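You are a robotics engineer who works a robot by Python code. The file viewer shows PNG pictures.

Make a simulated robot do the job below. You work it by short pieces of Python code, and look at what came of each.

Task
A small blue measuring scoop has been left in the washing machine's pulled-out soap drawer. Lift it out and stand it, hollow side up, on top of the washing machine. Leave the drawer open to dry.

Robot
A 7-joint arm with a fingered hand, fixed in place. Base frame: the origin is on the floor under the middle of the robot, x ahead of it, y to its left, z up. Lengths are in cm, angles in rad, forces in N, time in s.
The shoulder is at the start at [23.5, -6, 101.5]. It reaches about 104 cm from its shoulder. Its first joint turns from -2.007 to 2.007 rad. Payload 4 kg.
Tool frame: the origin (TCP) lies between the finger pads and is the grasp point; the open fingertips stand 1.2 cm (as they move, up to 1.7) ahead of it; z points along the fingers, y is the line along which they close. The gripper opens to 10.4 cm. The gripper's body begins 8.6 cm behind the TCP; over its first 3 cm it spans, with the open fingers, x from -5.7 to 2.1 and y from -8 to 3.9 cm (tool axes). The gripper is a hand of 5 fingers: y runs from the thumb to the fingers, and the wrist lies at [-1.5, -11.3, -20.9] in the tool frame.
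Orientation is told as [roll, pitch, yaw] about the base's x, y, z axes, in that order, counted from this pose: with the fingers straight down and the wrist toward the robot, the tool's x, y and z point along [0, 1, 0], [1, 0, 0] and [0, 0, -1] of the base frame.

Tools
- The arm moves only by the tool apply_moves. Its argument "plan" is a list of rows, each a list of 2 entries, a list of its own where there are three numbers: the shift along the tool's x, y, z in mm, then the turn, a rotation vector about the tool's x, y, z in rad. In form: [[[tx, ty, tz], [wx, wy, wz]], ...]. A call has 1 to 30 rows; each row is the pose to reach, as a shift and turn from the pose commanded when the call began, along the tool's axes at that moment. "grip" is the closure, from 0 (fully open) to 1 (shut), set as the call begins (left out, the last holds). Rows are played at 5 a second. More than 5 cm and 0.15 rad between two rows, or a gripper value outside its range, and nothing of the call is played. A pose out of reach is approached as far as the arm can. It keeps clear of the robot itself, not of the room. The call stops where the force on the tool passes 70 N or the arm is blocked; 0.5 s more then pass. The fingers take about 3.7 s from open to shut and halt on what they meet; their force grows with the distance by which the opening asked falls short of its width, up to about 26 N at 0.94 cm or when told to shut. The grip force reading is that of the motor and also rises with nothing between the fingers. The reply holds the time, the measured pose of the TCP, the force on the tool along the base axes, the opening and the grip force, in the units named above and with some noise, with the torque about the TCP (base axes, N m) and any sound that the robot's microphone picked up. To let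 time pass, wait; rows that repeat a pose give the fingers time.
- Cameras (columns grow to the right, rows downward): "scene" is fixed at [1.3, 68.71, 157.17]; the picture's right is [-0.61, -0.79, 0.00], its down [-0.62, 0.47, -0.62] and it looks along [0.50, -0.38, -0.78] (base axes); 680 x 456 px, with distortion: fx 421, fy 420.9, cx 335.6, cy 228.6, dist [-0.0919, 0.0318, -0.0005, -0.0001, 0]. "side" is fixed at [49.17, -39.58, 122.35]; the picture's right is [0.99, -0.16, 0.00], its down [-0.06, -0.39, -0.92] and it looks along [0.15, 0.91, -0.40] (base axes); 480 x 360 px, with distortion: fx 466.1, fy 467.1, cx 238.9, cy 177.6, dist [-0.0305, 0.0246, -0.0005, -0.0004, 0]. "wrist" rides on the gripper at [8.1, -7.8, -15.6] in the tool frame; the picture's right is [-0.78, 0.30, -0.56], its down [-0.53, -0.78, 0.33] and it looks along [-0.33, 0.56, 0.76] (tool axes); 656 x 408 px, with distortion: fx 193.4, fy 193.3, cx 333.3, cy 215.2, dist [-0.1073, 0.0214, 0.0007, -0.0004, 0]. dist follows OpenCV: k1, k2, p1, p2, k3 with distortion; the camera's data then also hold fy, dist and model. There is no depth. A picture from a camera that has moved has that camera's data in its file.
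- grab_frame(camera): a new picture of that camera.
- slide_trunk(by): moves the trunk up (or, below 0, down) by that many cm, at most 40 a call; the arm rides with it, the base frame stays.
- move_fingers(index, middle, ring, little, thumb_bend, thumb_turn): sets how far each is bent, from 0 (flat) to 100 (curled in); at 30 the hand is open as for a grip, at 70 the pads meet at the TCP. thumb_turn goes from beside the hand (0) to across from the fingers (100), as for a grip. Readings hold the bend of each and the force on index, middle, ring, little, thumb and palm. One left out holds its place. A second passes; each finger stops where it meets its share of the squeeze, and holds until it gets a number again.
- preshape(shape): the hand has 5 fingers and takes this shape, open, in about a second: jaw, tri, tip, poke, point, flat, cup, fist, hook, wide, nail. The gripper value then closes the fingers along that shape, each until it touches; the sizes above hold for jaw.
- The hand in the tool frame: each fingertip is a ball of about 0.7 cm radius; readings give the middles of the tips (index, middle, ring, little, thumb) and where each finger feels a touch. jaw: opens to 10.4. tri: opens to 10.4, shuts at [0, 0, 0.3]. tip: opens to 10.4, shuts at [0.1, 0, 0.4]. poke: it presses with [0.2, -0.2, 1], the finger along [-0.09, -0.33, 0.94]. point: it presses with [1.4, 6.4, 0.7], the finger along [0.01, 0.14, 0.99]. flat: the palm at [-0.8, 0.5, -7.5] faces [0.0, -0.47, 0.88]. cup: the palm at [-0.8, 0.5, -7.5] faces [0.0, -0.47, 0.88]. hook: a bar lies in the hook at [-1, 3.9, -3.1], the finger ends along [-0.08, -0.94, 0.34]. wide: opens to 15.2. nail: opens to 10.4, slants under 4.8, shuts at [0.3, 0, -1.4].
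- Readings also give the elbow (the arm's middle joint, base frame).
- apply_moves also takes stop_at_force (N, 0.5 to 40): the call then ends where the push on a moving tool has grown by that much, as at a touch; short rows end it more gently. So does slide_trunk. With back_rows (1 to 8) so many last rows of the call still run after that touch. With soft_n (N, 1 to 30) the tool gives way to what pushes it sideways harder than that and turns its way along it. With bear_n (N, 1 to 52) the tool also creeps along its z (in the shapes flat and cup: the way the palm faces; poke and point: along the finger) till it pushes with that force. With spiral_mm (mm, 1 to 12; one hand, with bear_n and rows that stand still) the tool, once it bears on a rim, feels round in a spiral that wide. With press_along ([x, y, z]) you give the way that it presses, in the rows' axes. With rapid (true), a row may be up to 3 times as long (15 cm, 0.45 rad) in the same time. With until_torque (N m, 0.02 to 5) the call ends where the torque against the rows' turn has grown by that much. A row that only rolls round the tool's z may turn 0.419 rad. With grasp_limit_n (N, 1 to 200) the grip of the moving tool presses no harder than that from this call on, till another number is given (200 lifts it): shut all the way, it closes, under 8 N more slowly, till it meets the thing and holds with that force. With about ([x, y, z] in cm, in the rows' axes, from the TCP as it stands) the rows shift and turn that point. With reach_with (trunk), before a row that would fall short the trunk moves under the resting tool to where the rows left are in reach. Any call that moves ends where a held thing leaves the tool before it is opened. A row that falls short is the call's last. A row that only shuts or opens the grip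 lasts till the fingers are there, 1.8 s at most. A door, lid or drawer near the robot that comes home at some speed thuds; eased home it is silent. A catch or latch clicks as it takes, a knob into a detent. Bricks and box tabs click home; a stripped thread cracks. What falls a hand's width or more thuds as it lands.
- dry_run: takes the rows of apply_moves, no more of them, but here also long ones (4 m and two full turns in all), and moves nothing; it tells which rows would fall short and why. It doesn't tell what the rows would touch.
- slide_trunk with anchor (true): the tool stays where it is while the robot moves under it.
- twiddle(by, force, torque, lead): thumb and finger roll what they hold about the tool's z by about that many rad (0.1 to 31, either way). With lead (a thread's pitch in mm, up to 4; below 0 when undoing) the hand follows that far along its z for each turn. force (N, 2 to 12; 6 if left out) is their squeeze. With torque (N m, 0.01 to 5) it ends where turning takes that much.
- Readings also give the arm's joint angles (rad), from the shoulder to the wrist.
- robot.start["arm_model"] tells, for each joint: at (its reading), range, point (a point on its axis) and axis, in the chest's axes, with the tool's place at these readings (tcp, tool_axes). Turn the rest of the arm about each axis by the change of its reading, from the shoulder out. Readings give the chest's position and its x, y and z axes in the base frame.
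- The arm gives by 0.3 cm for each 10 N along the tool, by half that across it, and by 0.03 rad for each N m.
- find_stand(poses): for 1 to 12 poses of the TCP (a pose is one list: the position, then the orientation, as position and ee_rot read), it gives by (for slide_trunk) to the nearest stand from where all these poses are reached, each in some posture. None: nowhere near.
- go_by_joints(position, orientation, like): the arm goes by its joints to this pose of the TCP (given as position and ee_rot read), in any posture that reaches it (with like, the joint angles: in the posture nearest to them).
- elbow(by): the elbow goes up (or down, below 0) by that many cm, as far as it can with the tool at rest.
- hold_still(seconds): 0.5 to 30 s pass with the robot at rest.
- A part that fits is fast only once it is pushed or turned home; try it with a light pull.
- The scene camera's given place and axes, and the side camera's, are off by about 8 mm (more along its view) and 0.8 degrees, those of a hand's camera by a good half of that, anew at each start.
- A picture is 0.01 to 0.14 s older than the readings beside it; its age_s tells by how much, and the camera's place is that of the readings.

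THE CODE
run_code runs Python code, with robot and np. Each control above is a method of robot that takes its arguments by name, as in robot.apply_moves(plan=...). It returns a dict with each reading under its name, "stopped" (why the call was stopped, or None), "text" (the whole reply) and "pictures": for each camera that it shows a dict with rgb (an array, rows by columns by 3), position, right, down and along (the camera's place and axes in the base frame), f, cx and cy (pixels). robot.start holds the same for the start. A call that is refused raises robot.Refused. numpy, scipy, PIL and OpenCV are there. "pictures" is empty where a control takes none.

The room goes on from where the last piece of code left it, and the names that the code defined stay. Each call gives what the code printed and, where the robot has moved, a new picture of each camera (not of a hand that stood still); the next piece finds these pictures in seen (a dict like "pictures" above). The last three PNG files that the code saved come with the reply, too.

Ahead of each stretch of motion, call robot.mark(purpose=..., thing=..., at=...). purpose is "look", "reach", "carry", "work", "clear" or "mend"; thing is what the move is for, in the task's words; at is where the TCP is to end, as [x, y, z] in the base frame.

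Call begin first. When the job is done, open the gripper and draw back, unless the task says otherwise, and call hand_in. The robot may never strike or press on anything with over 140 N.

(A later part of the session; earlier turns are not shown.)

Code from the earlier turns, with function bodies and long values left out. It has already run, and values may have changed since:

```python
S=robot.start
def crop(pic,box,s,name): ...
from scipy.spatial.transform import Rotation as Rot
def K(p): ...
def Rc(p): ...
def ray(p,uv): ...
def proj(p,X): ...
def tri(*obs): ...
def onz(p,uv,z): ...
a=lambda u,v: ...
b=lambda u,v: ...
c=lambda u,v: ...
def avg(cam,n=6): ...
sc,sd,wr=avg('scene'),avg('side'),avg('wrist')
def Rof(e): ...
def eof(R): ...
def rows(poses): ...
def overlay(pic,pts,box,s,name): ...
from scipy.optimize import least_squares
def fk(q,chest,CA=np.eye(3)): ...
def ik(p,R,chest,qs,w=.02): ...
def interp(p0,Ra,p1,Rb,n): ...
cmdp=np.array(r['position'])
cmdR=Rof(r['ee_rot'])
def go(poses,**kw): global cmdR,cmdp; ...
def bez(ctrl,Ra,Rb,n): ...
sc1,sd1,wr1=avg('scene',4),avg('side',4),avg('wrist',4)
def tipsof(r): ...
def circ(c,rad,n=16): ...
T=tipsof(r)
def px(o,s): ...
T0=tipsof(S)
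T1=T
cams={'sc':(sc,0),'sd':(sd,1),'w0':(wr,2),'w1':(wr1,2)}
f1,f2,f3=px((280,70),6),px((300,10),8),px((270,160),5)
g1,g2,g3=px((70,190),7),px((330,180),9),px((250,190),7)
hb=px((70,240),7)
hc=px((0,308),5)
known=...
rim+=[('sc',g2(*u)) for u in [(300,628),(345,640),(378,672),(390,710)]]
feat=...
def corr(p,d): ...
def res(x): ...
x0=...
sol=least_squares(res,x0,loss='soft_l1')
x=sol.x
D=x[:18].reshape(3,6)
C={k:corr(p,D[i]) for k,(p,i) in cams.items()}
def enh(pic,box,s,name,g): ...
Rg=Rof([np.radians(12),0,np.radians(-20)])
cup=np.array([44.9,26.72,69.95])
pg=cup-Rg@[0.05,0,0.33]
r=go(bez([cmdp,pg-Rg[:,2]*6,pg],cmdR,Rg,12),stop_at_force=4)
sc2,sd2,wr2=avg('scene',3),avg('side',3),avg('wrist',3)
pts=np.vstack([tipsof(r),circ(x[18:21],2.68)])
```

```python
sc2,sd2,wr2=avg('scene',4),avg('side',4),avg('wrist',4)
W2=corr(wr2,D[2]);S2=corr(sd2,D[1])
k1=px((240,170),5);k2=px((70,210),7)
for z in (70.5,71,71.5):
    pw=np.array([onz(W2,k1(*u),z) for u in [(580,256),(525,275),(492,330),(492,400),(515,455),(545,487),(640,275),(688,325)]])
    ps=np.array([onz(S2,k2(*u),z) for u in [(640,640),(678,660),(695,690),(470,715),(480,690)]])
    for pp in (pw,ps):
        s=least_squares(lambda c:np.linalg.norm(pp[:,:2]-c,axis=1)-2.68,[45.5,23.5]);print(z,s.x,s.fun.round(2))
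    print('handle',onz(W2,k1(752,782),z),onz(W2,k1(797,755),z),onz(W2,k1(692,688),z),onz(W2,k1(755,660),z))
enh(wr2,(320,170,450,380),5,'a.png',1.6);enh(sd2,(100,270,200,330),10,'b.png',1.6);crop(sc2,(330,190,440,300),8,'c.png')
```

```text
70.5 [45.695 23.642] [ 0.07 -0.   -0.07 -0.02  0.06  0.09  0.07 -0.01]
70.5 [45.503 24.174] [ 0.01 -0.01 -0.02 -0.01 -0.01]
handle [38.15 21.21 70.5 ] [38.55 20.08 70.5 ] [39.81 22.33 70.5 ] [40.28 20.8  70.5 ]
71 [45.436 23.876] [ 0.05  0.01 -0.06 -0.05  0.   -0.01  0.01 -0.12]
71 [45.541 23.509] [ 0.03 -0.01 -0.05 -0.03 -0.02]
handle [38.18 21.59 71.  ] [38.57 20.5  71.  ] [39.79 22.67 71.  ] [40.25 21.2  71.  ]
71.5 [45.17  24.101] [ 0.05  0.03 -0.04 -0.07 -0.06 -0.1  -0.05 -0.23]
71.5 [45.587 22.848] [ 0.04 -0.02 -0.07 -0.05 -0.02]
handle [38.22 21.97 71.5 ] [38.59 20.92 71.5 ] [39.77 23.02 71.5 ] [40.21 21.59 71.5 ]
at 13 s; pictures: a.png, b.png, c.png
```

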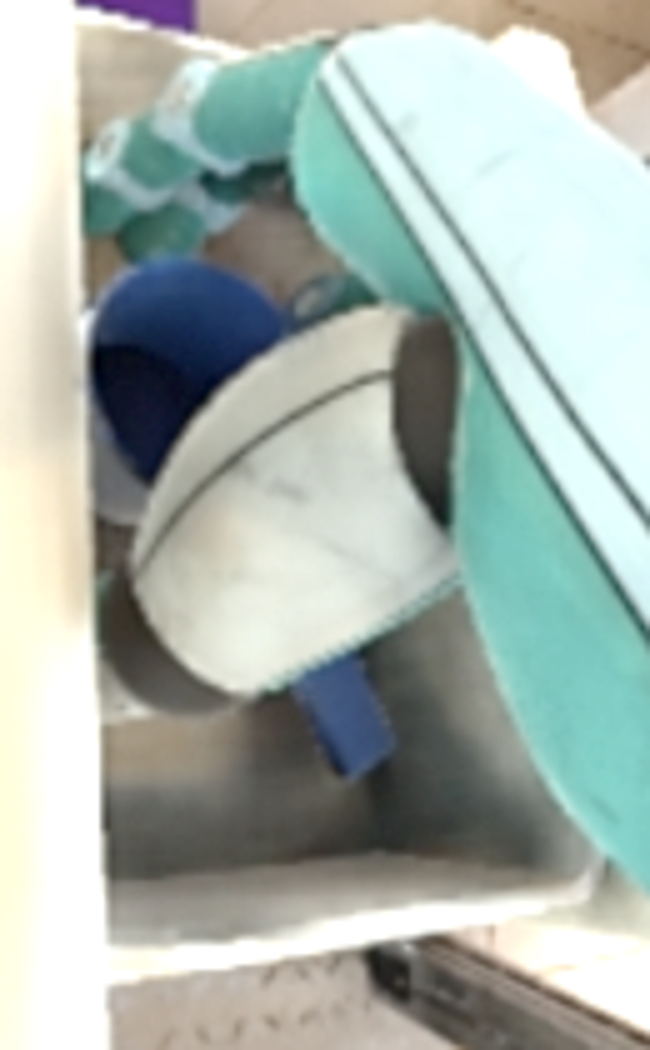

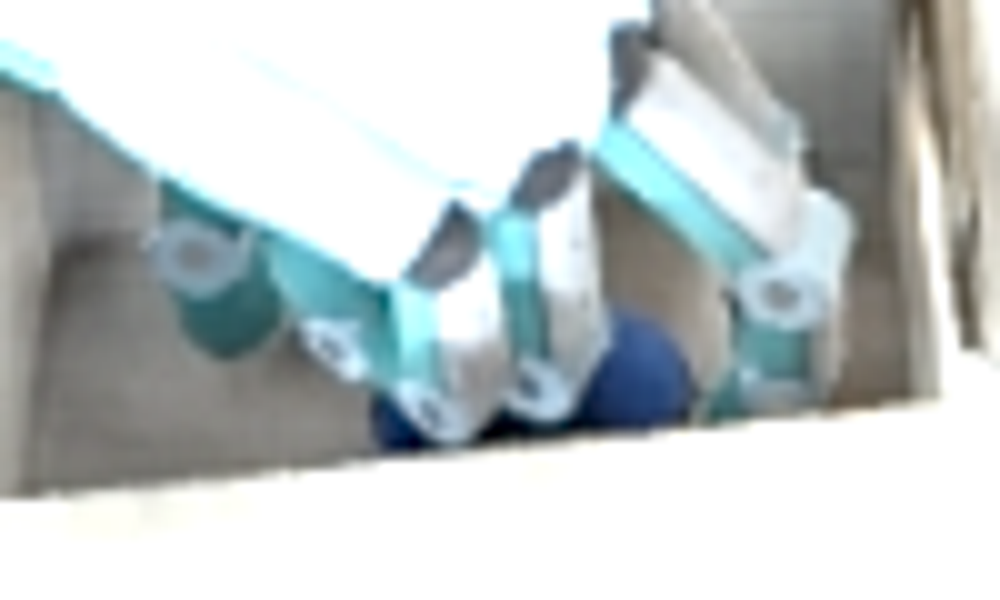

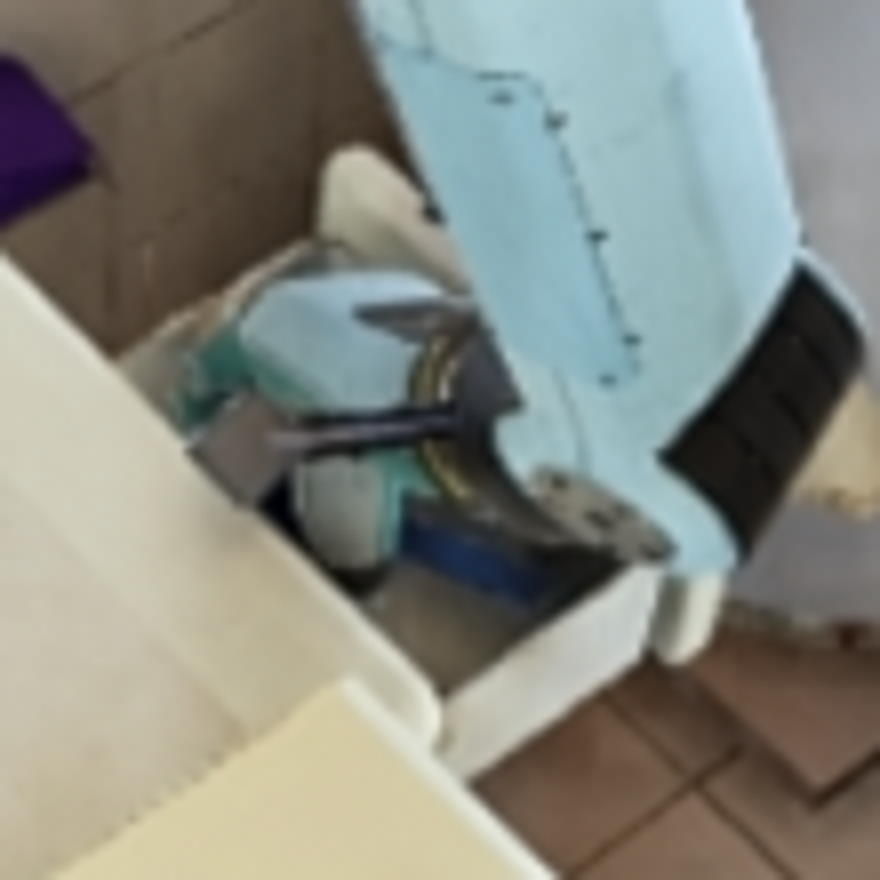

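```python
pn=np.array(r['position']);Rn=Rof(r['ee_rot'])
def ontoolx(p,uv,xx):
    o,d=ray(p,uv);o=Rn.T@(o-pn);d=Rn.T@d;return o+d*(xx-o[0])/d[0]
pip=ontoolx(S2,k2(518,708),-5.2);mcp=ontoolx(S2,k2(495,612),-5.7);print(pip,mcp)
for z in (67.5,68,68.5,69):
    print(z,[round(float(np.linalg.norm(onz(W2,k1(*u),z)[:2]-[45.53,23.78])),2) for u in [(497,345),(540,352),(578,385)]],np.linalg.norm(onz(C['sd'],hb(565,420),z)[:2]-x[18:20]).round(2))
print('panel inner top',tri((C['w1'],g3(822,175)),(C['sd'],hb(905,492)),(C['sc'],g2(372,272))), [onz(C['w1'],g3(835,950),z) for z in (75,75.5)],[onz(C['sd'],hb(500,535),z) for z in (75,75.5)])
print('right wall top',[onz(C['w1'],g3(450,155),z) for z in (72,72.5,73)],[onz(W2,k1(540,25),z) for z in (72,72.5,73)],[onz(C['sd'],hb(872,440),z) for z in (72,72.5,73)])
Rg=Rof([np.radians(-4),0,np.radians(-17)])
cup=np.array([45.53,23.78,69.8]);pg=cup-Rg@[0.05,0,0.33];print(pg)
for n,v in dict(pip=pip,mcp=mcp,wrist=[-1.5,-11.3,-20.9],cam=[8.1,-7.8,-15.6],b1=[2.1,-8,-11.6],th=[2,-5,-9],ipip=[1.2,6,-3.3]).items(): print(n,(pg+Rg@v).round(1))
```

```text
[-5.2    1.566 -4.489] [-5.7    1.865 -8.366]
67.5 [2.06, 1.83, 1.63] 4.32
68 [1.99, 1.61, 1.29] 3.68
68.5 [1.97, 1.43, 0.95] 3.03
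69 [2.0, 1.31, 0.63] 2.39
panel inner top (array([52.85, 17.4 , 75.31]), [0.16, 0.12, 0.23]) [array([37.48, 17.48, 75.  ]), array([37.53, 17.78, 75.5 ])] [array([44.07, 17.69, 75.  ]), array([44.13, 17.08, 75.5 ])]
right wall top [array([53.03, 25.13, 72.  ]), array([52.78, 25.25, 72.5 ]), array([52.54, 25.37, 73.  ])] [array([53.18, 25.42, 72.  ]), array([52.71, 25.7 , 72.5 ]), array([52.23, 25.98, 73.  ])] [array([52.38, 23.31, 72.  ]), array([52.35, 22.68, 72.5 ]), array([52.32, 22.06, 73.  ])]
[45.522 23.754 70.133]
pip [45.6 18.6 75. ]
mcp [45.8 18.3 78.9]
wrist [34.7 27.  91.1]
cam [40.7 34.8 85.1]
b1 [38.7 28.9 81.6]
th [41.5 27.7 79. ]
ipip [51.7 23.4 73.3]
at 13 s; pictures: none, as the robot has not moved
```

```python
robot.mark(purpose="reach",thing="blue measuring scoop",at=[float(v) for v in pg])
r=go(bez([cmdp,cmdp+cmdR@[-0.9,1.2,0],pg],cmdR,Rg,7),stop_at_force=4)
sd3,wr3=avg('side',3),avg('wrist',3)
pts=np.vstack([tipsof(r),circ([45.53,23.78,70.8],2.68)])
overlay(corr(sd3,D[1]),pts,(70,210,230,350),7,'a.png');overlay(corr(wr3,D[2]),pts,(240,170,420,380),5,'c.png')
```

```text
t: 15.4
position: [45.46, 23.72, 70.29]
ee_rot: [-0.069, -0.004, -0.298]
force: [0.0, -0.1, 0.3]
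torque: [-0.01, 0.04, 0.04]
width: 7.86
gripper_force: 0.0
shape: tri
bend: [40.0, 40.0, 95.0, 96.0, 40.0, 99.0]
finger forces: [0.0, 0.0, 0.0, 0.1, 0.0, 0.1]
fingertips: [[0.96, 4.63, 0.44], [-0.84, 4.65, 0.39], [-2.49, -0.65, -5.52], [-3.59, -0.76, -6.07], [0.04, -4.68, 0.23]]
joint angles: [-1.306, 1.267, -0.136, 2.142, 1.227, -0.557, 0.379]
elbow: [31.94, 34.13, 128.38]
joints allow a turn about the tool's z of: [4.712, -5.411]
trunk travel left (down, up): [-73.0, 18.0]
chest position: [20.37, 0.0, 119.32]
chest axes: [[1.0, 0.0, -0.0006], [0.0, 1.0, -0.0007], [0.0006, 0.0007, 1.0]]
at 15 s; pictures: scene, wrist, side, a.png, c.png
```

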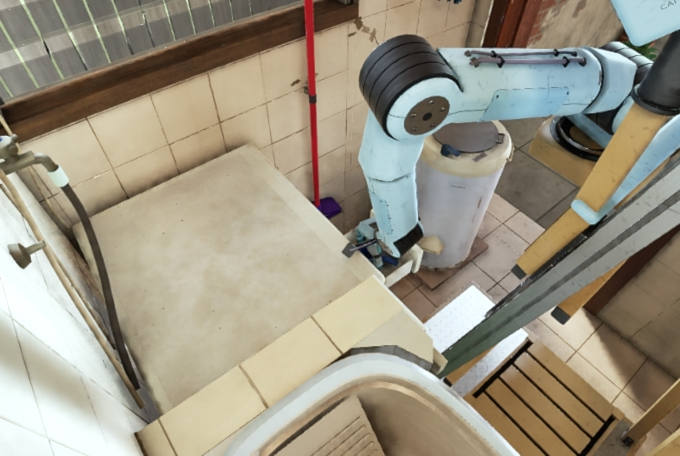

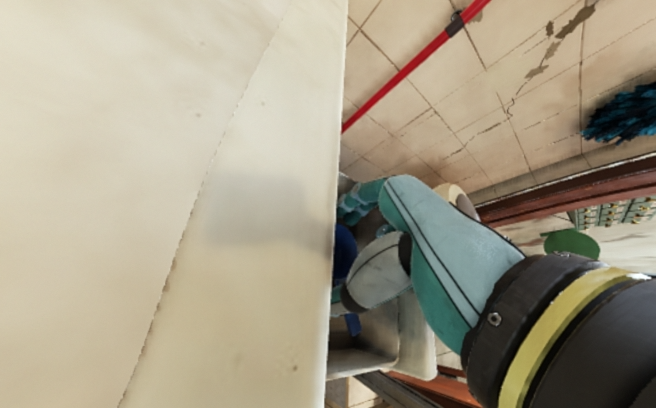

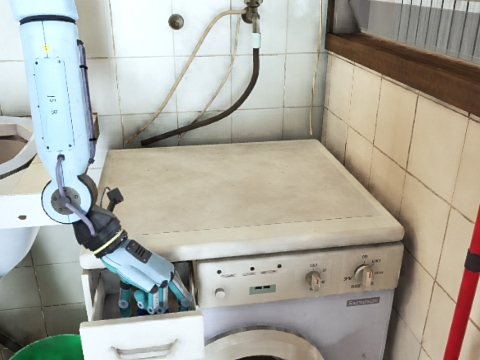

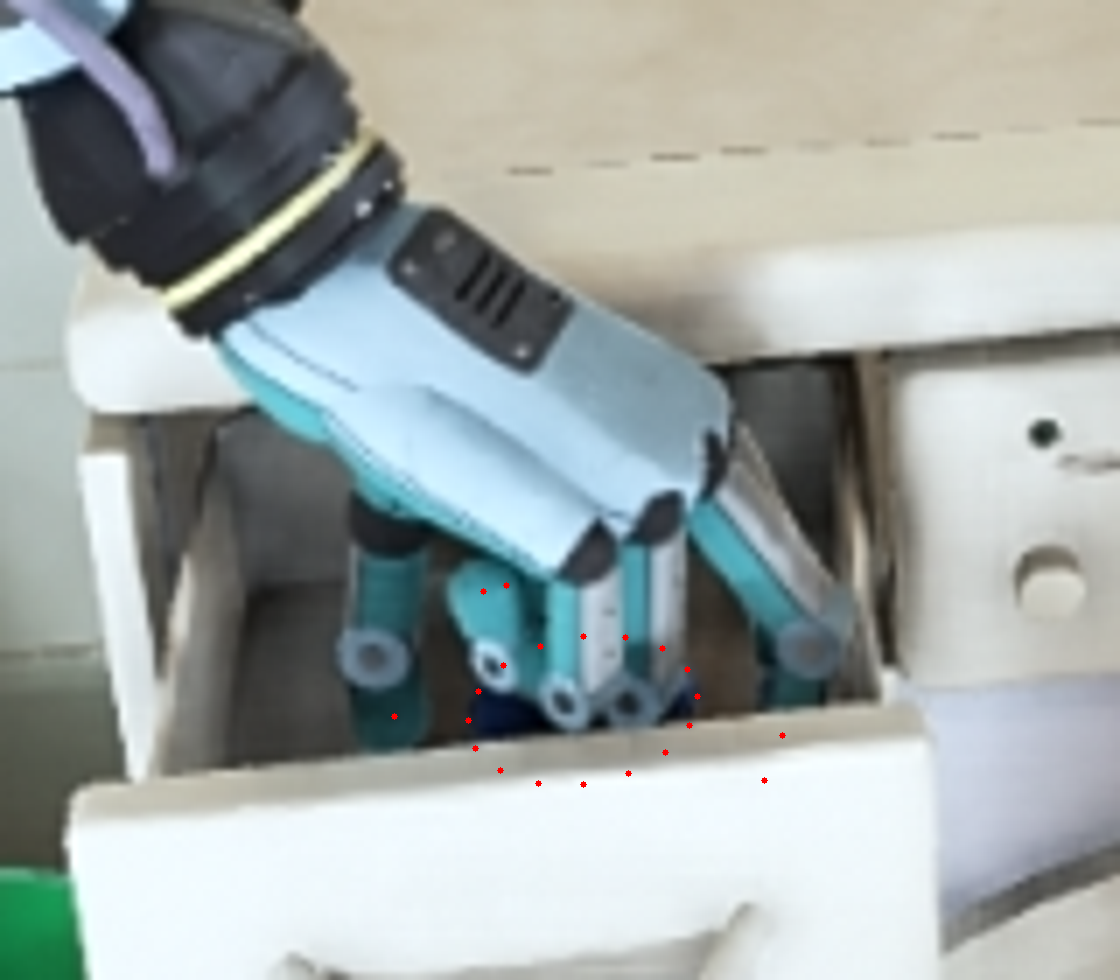

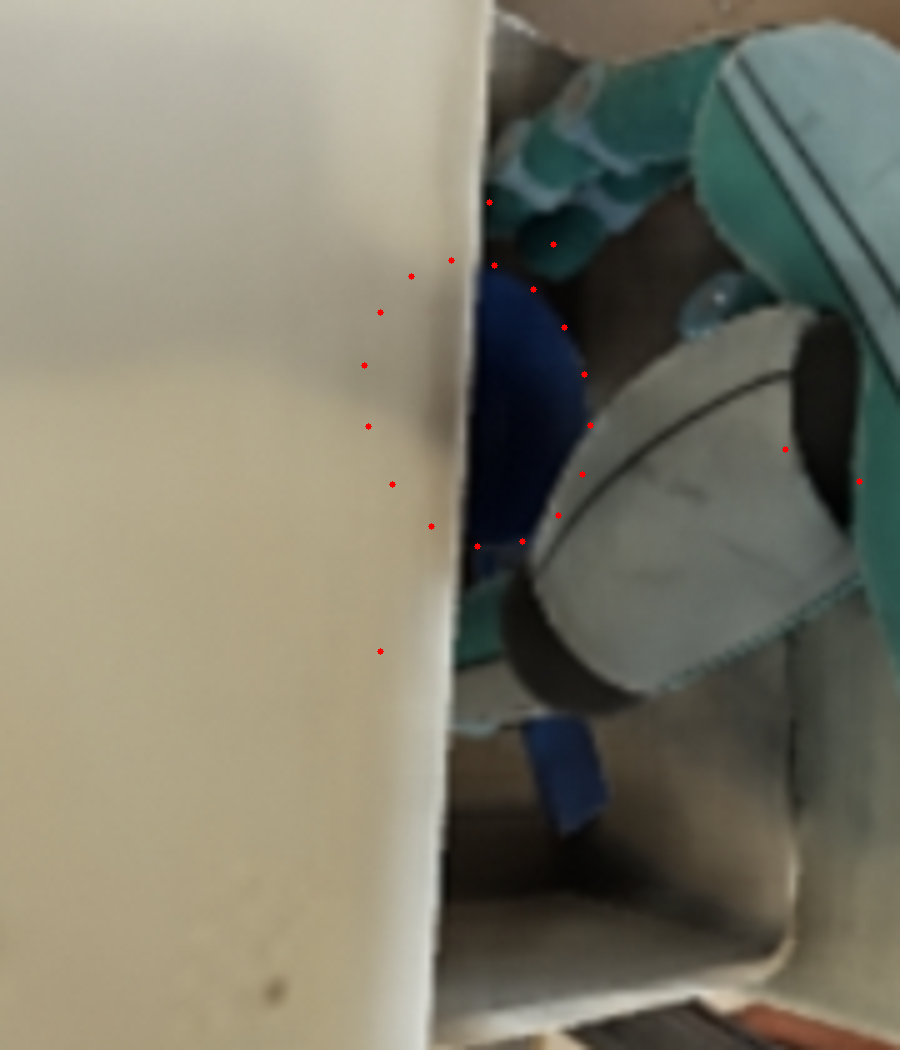

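```python
pg2=pg+[0,0,-0.4]
robot.mark(purpose="reach",thing="blue measuring scoop",at=[float(v) for v in pg2])
r=go([(pg2,Rg)]*7,grip=1.0,grasp_limit_n=8)
sd3,wr3=avg('side',3),avg('wrist',3)
pts=np.vstack([tipsof(r),circ([45.53,23.78,70.8],2.68)])
overlay(corr(sd3,D[1]),pts,(70,210,230,350),7,'a.png');overlay(corr(wr3,D[2]),pts,(240,170,420,380),5,'c.png')
```

```text
t: 17.4
position: [45.42, 23.54, 70.03]
ee_rot: [-0.069, -0.004, -0.298]
force: [-0.2, -0.1, 0.3]
mean force: [0.0, -0.12, -0.04]
torque: [0.0, 0.04, 0.0]
width: 4.39
gripper_force: 8.6
shape: tri
bend: [53.0, 55.0, 96.0, 98.0, 52.0, 100.0]
finger forces: [3.0, 3.4, 0.1, 0.0, 6.3, 0.0]
fingertips: [[0.96, 2.88, 0.4], [-0.94, 2.66, 0.42], [-2.47, -0.72, -5.67], [-3.56, -0.89, -6.41], [-0.05, -3.13, 0.35]]
touch: [[0.83, 2.32, 0.26], [-0.79, 2.18, 0.28], -, -, [-0.01, -2.47, 0.19]]
joint angles: [-1.306, 1.276, -0.134, 2.136, 1.223, -0.559, 0.384]
elbow: [32.01, 34.08, 128.0]
joints allow a turn about the tool's z of: [4.712, -5.411]
trunk travel left (down, up): [-73.0, 18.0]
chest position: [20.37, 0.0, 119.32]
chest axes: [[1.0, 0.0, -0.0006], [0.0, 1.0, -0.0007], [0.0006, 0.0007, 1.0]]
at 17 s; pictures: scene, wrist, side, a.png, c.png
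```

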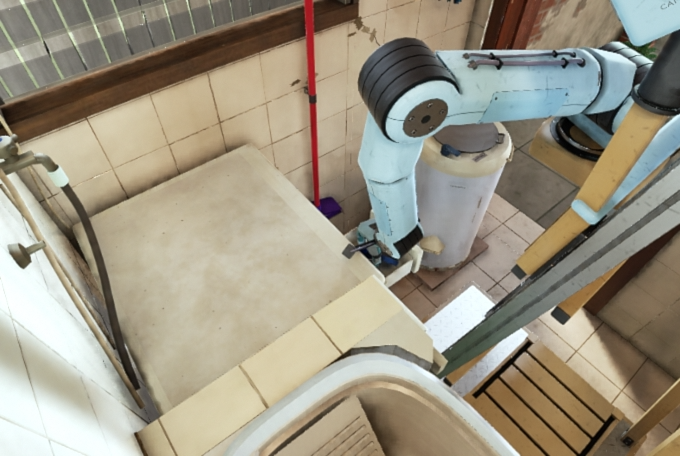

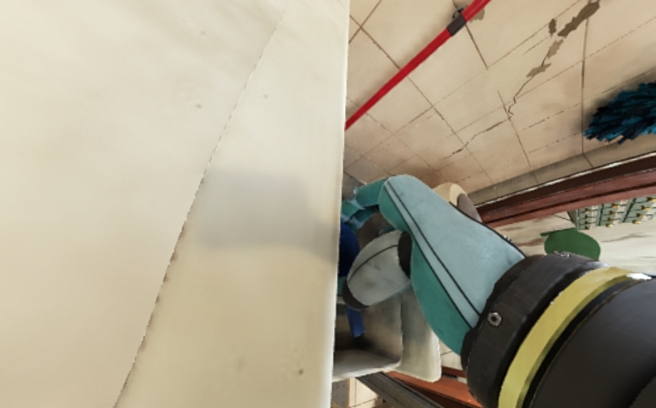

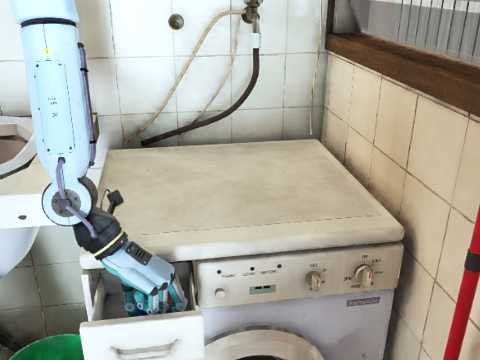

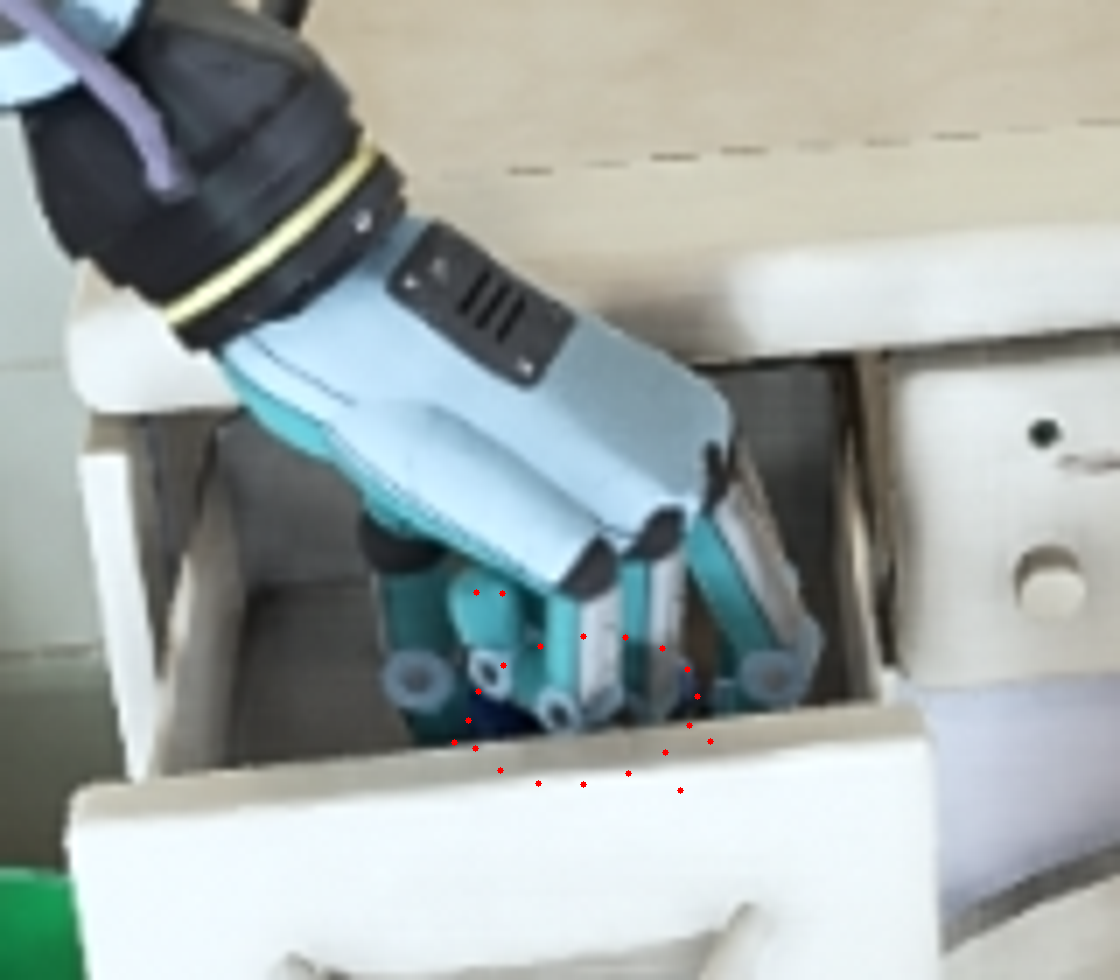

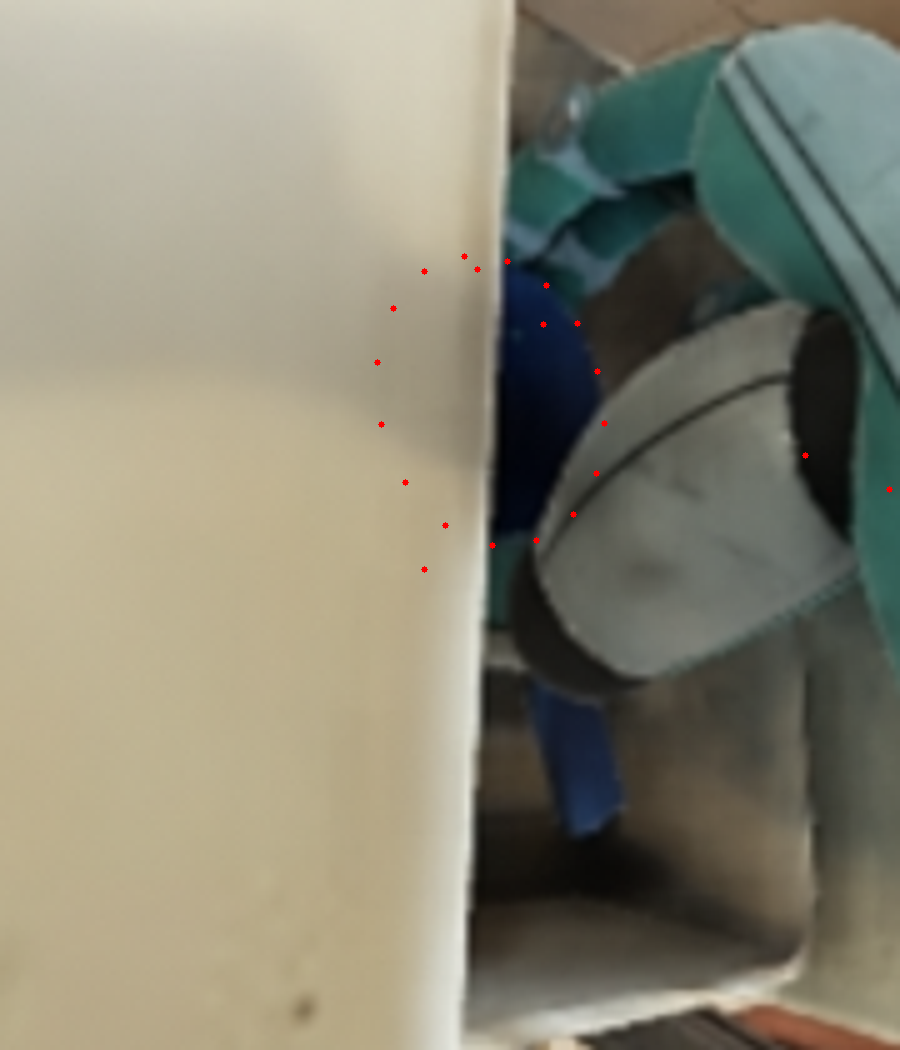

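```python
grasp_r=r
tgt=np.array([57,46,85.])
p0=cmdp.copy();p1=p0+[0,0.2,11.5]
dense=[p0+(p1-p0)*s for s in np.linspace(0,1,50)]+[p for p,_ in bez([p1,p1+[0,0,9.5],tgt+[-3,-6,5.5],tgt],Rg,Rg,200)]
dense=np.array(dense);L=np.r_[0,np.cumsum(np.linalg.norm(np.diff(dense,axis=0),axis=1))]
n=24;ss=(1-np.cos(np.pi*np.arange(1,n+1)/n))/2*L[-1]
path=[(np.array([np.interp(s,L,dense[:,i]) for i in range(3)]),Rg) for s in ss]
dr=robot.dry_run(plan=rows(path))['text'];print(dr)
if 'every row' in dr:
    robot.mark(purpose="carry",thing="blue measuring scoop",at=[57,46,82.0])
    r=go(path)
    sc4,sd4,wr4=avg('scene',4),avg('side',4),avg('wrist',4)
    crop(sd4,(160,130,280,230),9,'a.png');crop(sc4,(210,200,310,300),9,'b.png');crop(wr4,(260,180,400,330),7,'c.png')
```

```text
every row is in reach
fingertips at the last pose, as now bent (base frame): [[60.0, 45.9, 84.7], [59.2, 44.2, 84.8], [55.6, 44.1, 91.0], [55.2, 43.1, 91.8], [54.0, 46.8, 84.8]]
t: 22.6
position: [56.98, 45.86, 85.2]
ee_rot: [-0.071, -0.004, -0.298]
force: [0.5, 0.9, -0.1]
torque: [0.02, 0.0, -0.01]
width: 4.25
gripper_force: 7.2
shape: tri
bend: [54.0, 55.0, 100.0, 100.0, 54.0, 100.0]
finger forces: [3.8, 3.9, 0.0, 0.0, 7.5, 0.1]
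fingertips: [[0.86, 2.79, 0.45], [-0.94, 2.66, 0.42], [-2.5, -0.52, -6.57], [-3.7, -0.58, -7.1], [-0.05, -3.13, 0.35]]
touch: [[0.78, 2.31, 0.35], [-0.68, 2.25, 0.37], -, -, [0.01, -2.48, 0.18]]
joint angles: [-1.143, 1.052, -0.012, 1.573, 2.126, -0.782, -0.89]
elbow: [36.14, 29.26, 136.66]
joints allow a turn about the tool's z of: [4.712, -0.698]
trunk travel left (down, up): [-73.0, 18.0]
chest position: [20.39, 0.02, 119.28]
chest axes: [[1.0, 0.0, -0.0008], [0.0, 1.0, -0.0009], [0.0008, 0.0009, 1.0]]
at 23 s; pictures: scene, wrist, side, a.png, b.png, c.png
```

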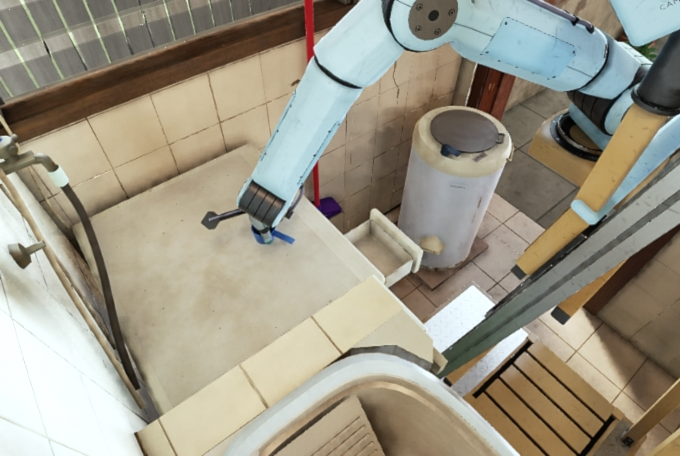

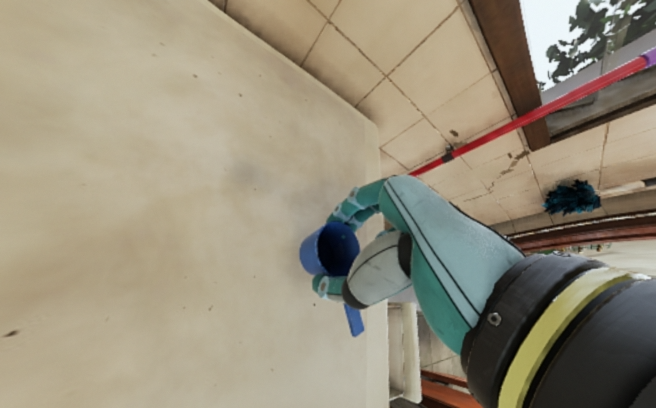

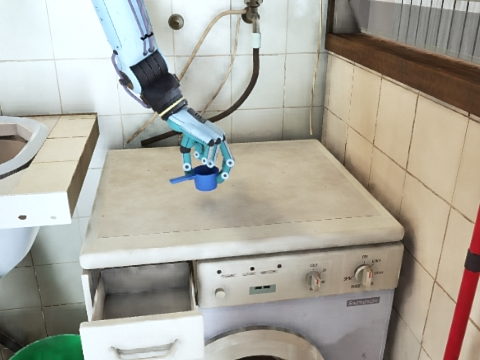

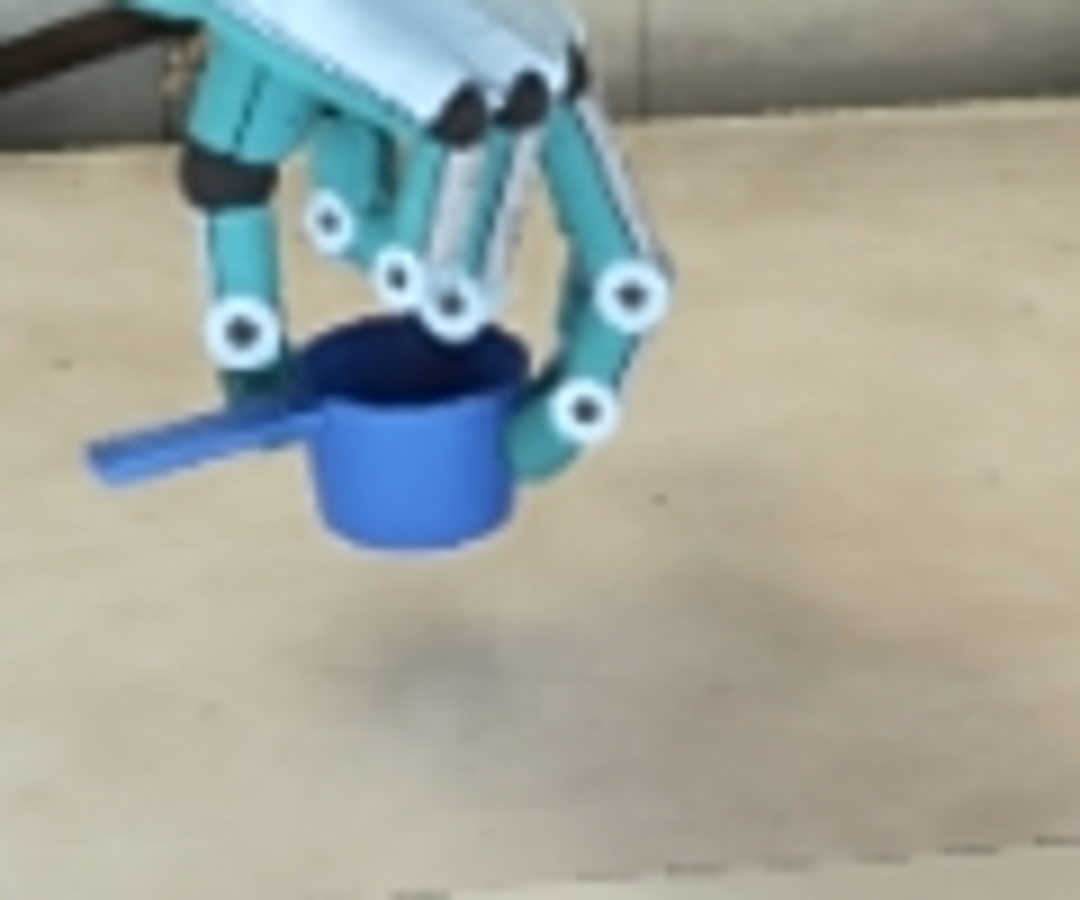

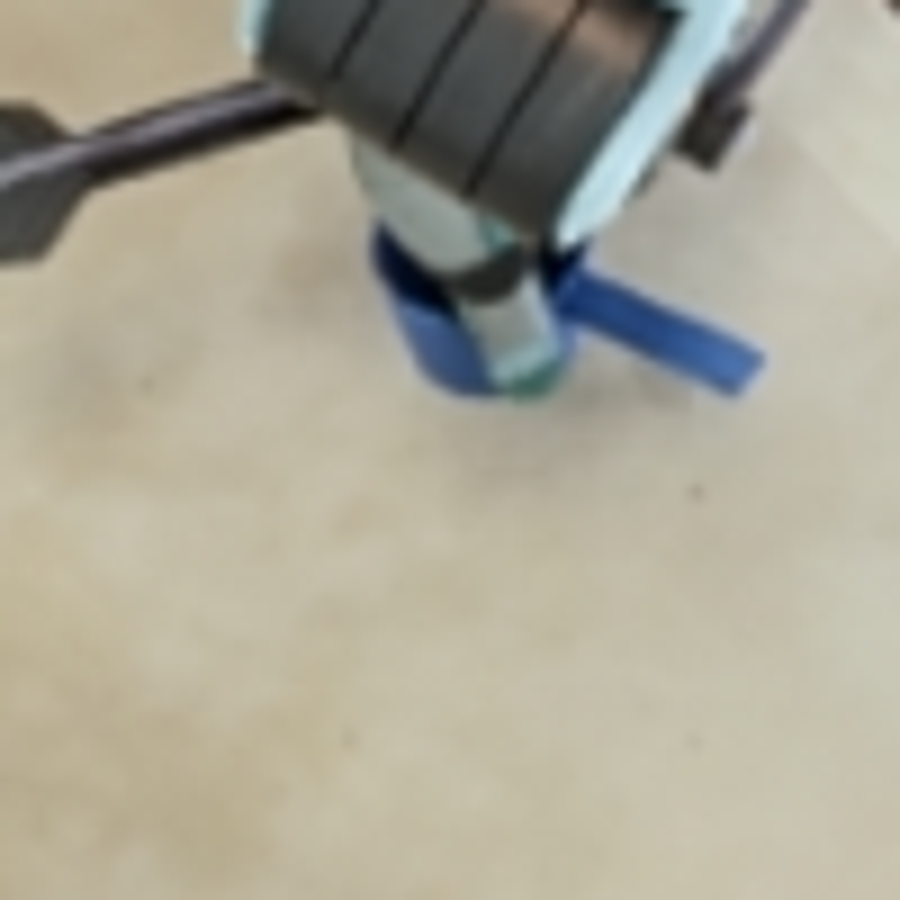

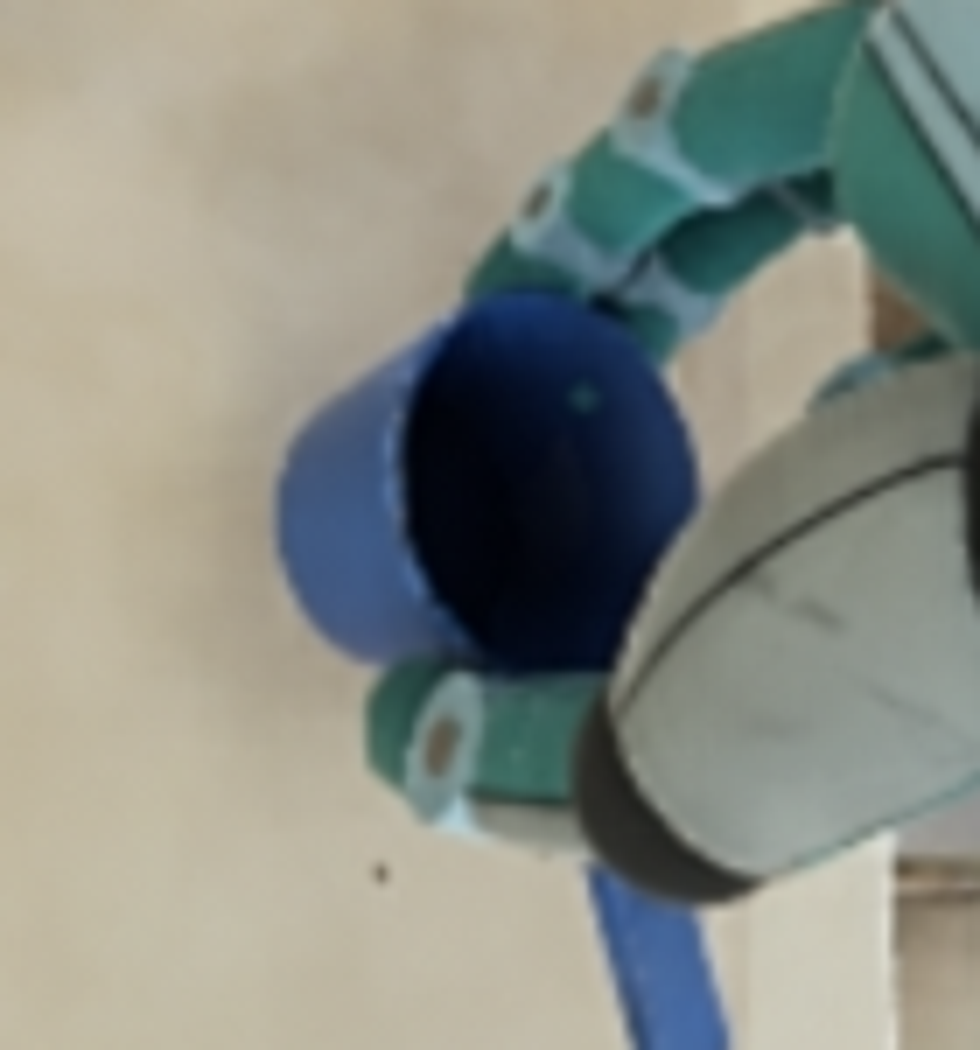

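```python
robot.mark(purpose="carry",thing="blue measuring scoop",at=[57,46,82.0])
zs=[84.5,84,83.5,83.1,82.8]+list(np.arange(82.6,80.9,-0.15))
r=go([(np.array([57,46,z]),Rg) for z in zs],stop_at_force=2.5);print(r['stopped'])
sd4=avg('side',3);crop(sd4,(160,130,280,230),9,'a.png')
```

```text
t: 26.4
position: [56.94, 45.88, 81.51]
ee_rot: [-0.069, -0.004, -0.298]
force: [0.4, 0.2, 1.1]
torque: [0.0, 0.0, -0.01]
width: 4.25
gripper_force: 8.5
shape: tri
bend: [54.0, 55.0, 100.0, 100.0, 54.0, 100.0]
finger forces: [3.9, 4.0, 0.0, 0.0, 7.5, 0.0]
fingertips: [[0.86, 2.79, 0.45], [-0.94, 2.66, 0.42], [-2.5, -0.52, -6.57], [-3.7, -0.58, -7.1], [-0.05, -3.13, 0.35]]
touch: [[0.74, 2.32, 0.27], [-0.71, 2.23, 0.3], -, -, [0.04, -2.47, 0.22]]
joint angles: [-1.155, 1.124, -0.031, 1.538, 2.114, -0.75, -0.853]
elbow: [36.41, 30.58, 133.94]
joints allow a turn about the tool's z of: [4.712, -0.524]
trunk travel left (down, up): [-72.9, 18.1]
chest position: [20.38, 0.01, 119.32]
chest axes: [[1.0, 0.0, -0.0007], [0.0, 1.0, -0.0009], [0.0007, 0.0009, 1.0]]
stopped in row 17: the force on the tool changed by as much as was asked; the commanded pose now lies on the row's line, as far along as the tool got
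stopped in row 17: the force on the tool changed by as much as was asked; the commanded pose now lies on the row's line, as far along as the tool got
at 26 s; pictures: scene, wrist, side, a.png
```

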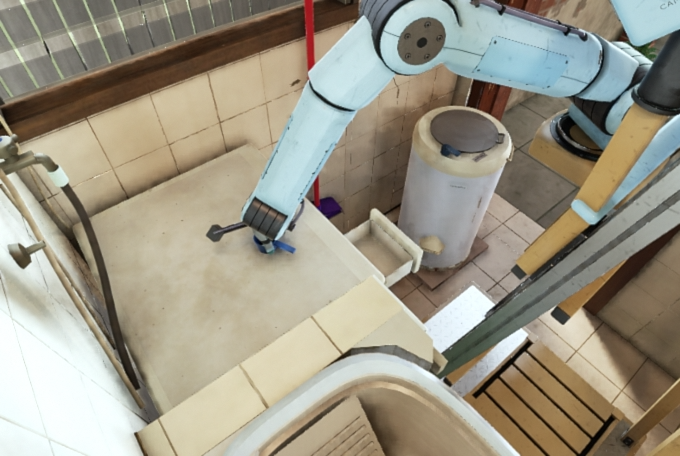

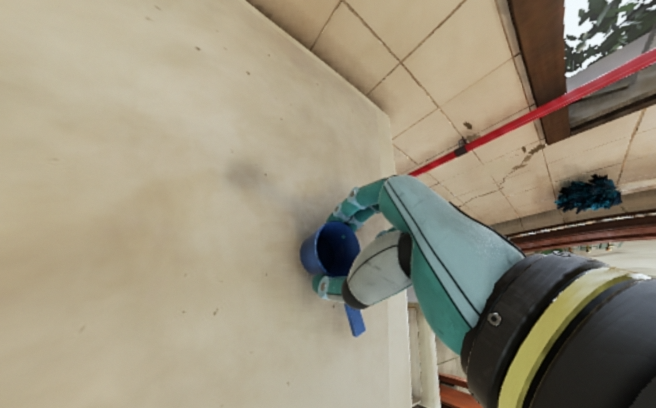

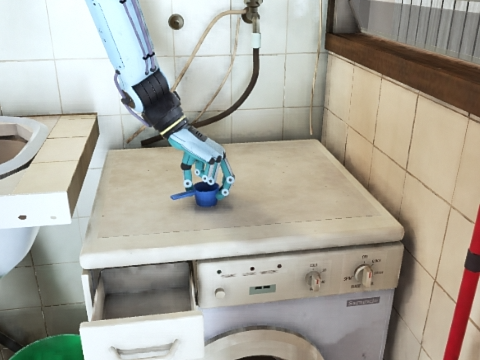

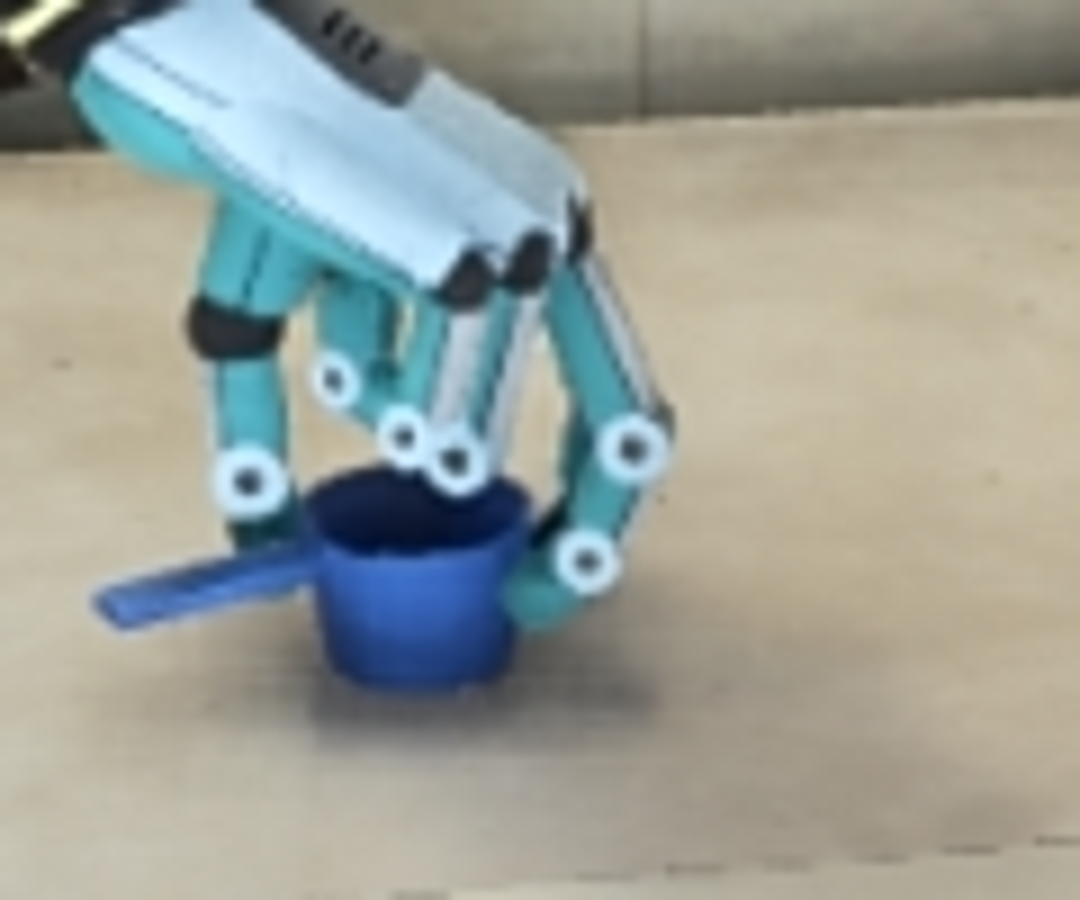

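```python
end=cmdp+[1,-10,19]
robot.mark(purpose="clear",thing="blue measuring scoop",at=[float(v) for v in end])
r=go([(cmdp,cmdR)],grip=0.15)
if r['width']>7:
    r=go(bez([cmdp,cmdp+[0,0,14],end],cmdR,cmdR,12),grip=0.0)
sc5,sd5,wr5=avg('scene',3),avg('side',3),avg('wrist',3)
crop(sd5,(60,140,300,360),4,'a.png');crop(sc5,(210,180,440,310),5,'b.png')
```

```text
t: 28.4
position: [56.94, 45.88, 81.47]
ee_rot: [-0.069, -0.004, -0.298]
force: [0.0, -0.2, 0.5]
mean force: [0.02, -0.21, 0.5]
torque: [0.01, 0.01, 0.01]
width: 9.0
gripper_force: 0.1
shape: tri
bend: [36.0, 36.0, 95.0, 97.0, 35.0, 98.0]
finger forces: [0.1, 0.1, 0.0, 0.0, 0.0, 0.1]
fingertips: [[0.88, 5.11, 0.36], [-0.83, 5.1, 0.3], [-2.48, -0.75, -5.55], [-3.53, -0.69, -6.32], [-0.02, -5.19, 0.32]]
joint angles: [-1.157, 1.126, -0.033, 1.538, 2.114, -0.75, -0.852]
elbow: [36.35, 30.36, 134.05]
joints allow a turn about the tool's z of: [4.712, -0.524]
trunk travel left (down, up): [-72.9, 18.1]
chest position: [20.38, 0.02, 119.32]
chest axes: [[1.0, 0.0, -0.0007], [0.0, 1.0, -0.0009], [0.0007, 0.0009, 1.0]]
t: 31.2
position: [57.97, 36.01, 100.58]
ee_rot: [-0.068, -0.003, -0.296]
force: [0.3, 0.2, -0.3]
torque: [-0.02, 0.0, 0.0]
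width: 10.32
gripper_force: 0.0
shape: tri
bend: [31.0, 30.0, 95.0, 96.0, 30.0, 97.0]
finger forces: [0.1, 0.1, 0.0, 0.0, 0.0, 0.0]
fingertips: [[0.81, 5.69, 0.32], [-0.83, 5.96, 0.38], [-2.48, -0.75, -5.55], [-3.68, -0.78, -6.23], [0.01, -6.07, 0.12]]
joint angles: [-1.045, 0.646, -0.012, 1.92, 2.115, -0.768, -0.997]
elbow: [34.5, 18.66, 151.1]
joints allow a turn about the tool's z of: [4.712, -4.887]
trunk travel left (down, up): [-72.9, 18.1]
chest position: [20.38, -0.02, 119.34]
chest axes: [[1.0, 0.0, -0.0007], [0.0, 1.0, -0.0006], [0.0007, 0.0006, 1.0]]
at 31 s; pictures: scene, wrist, side, a.png, b.png
```

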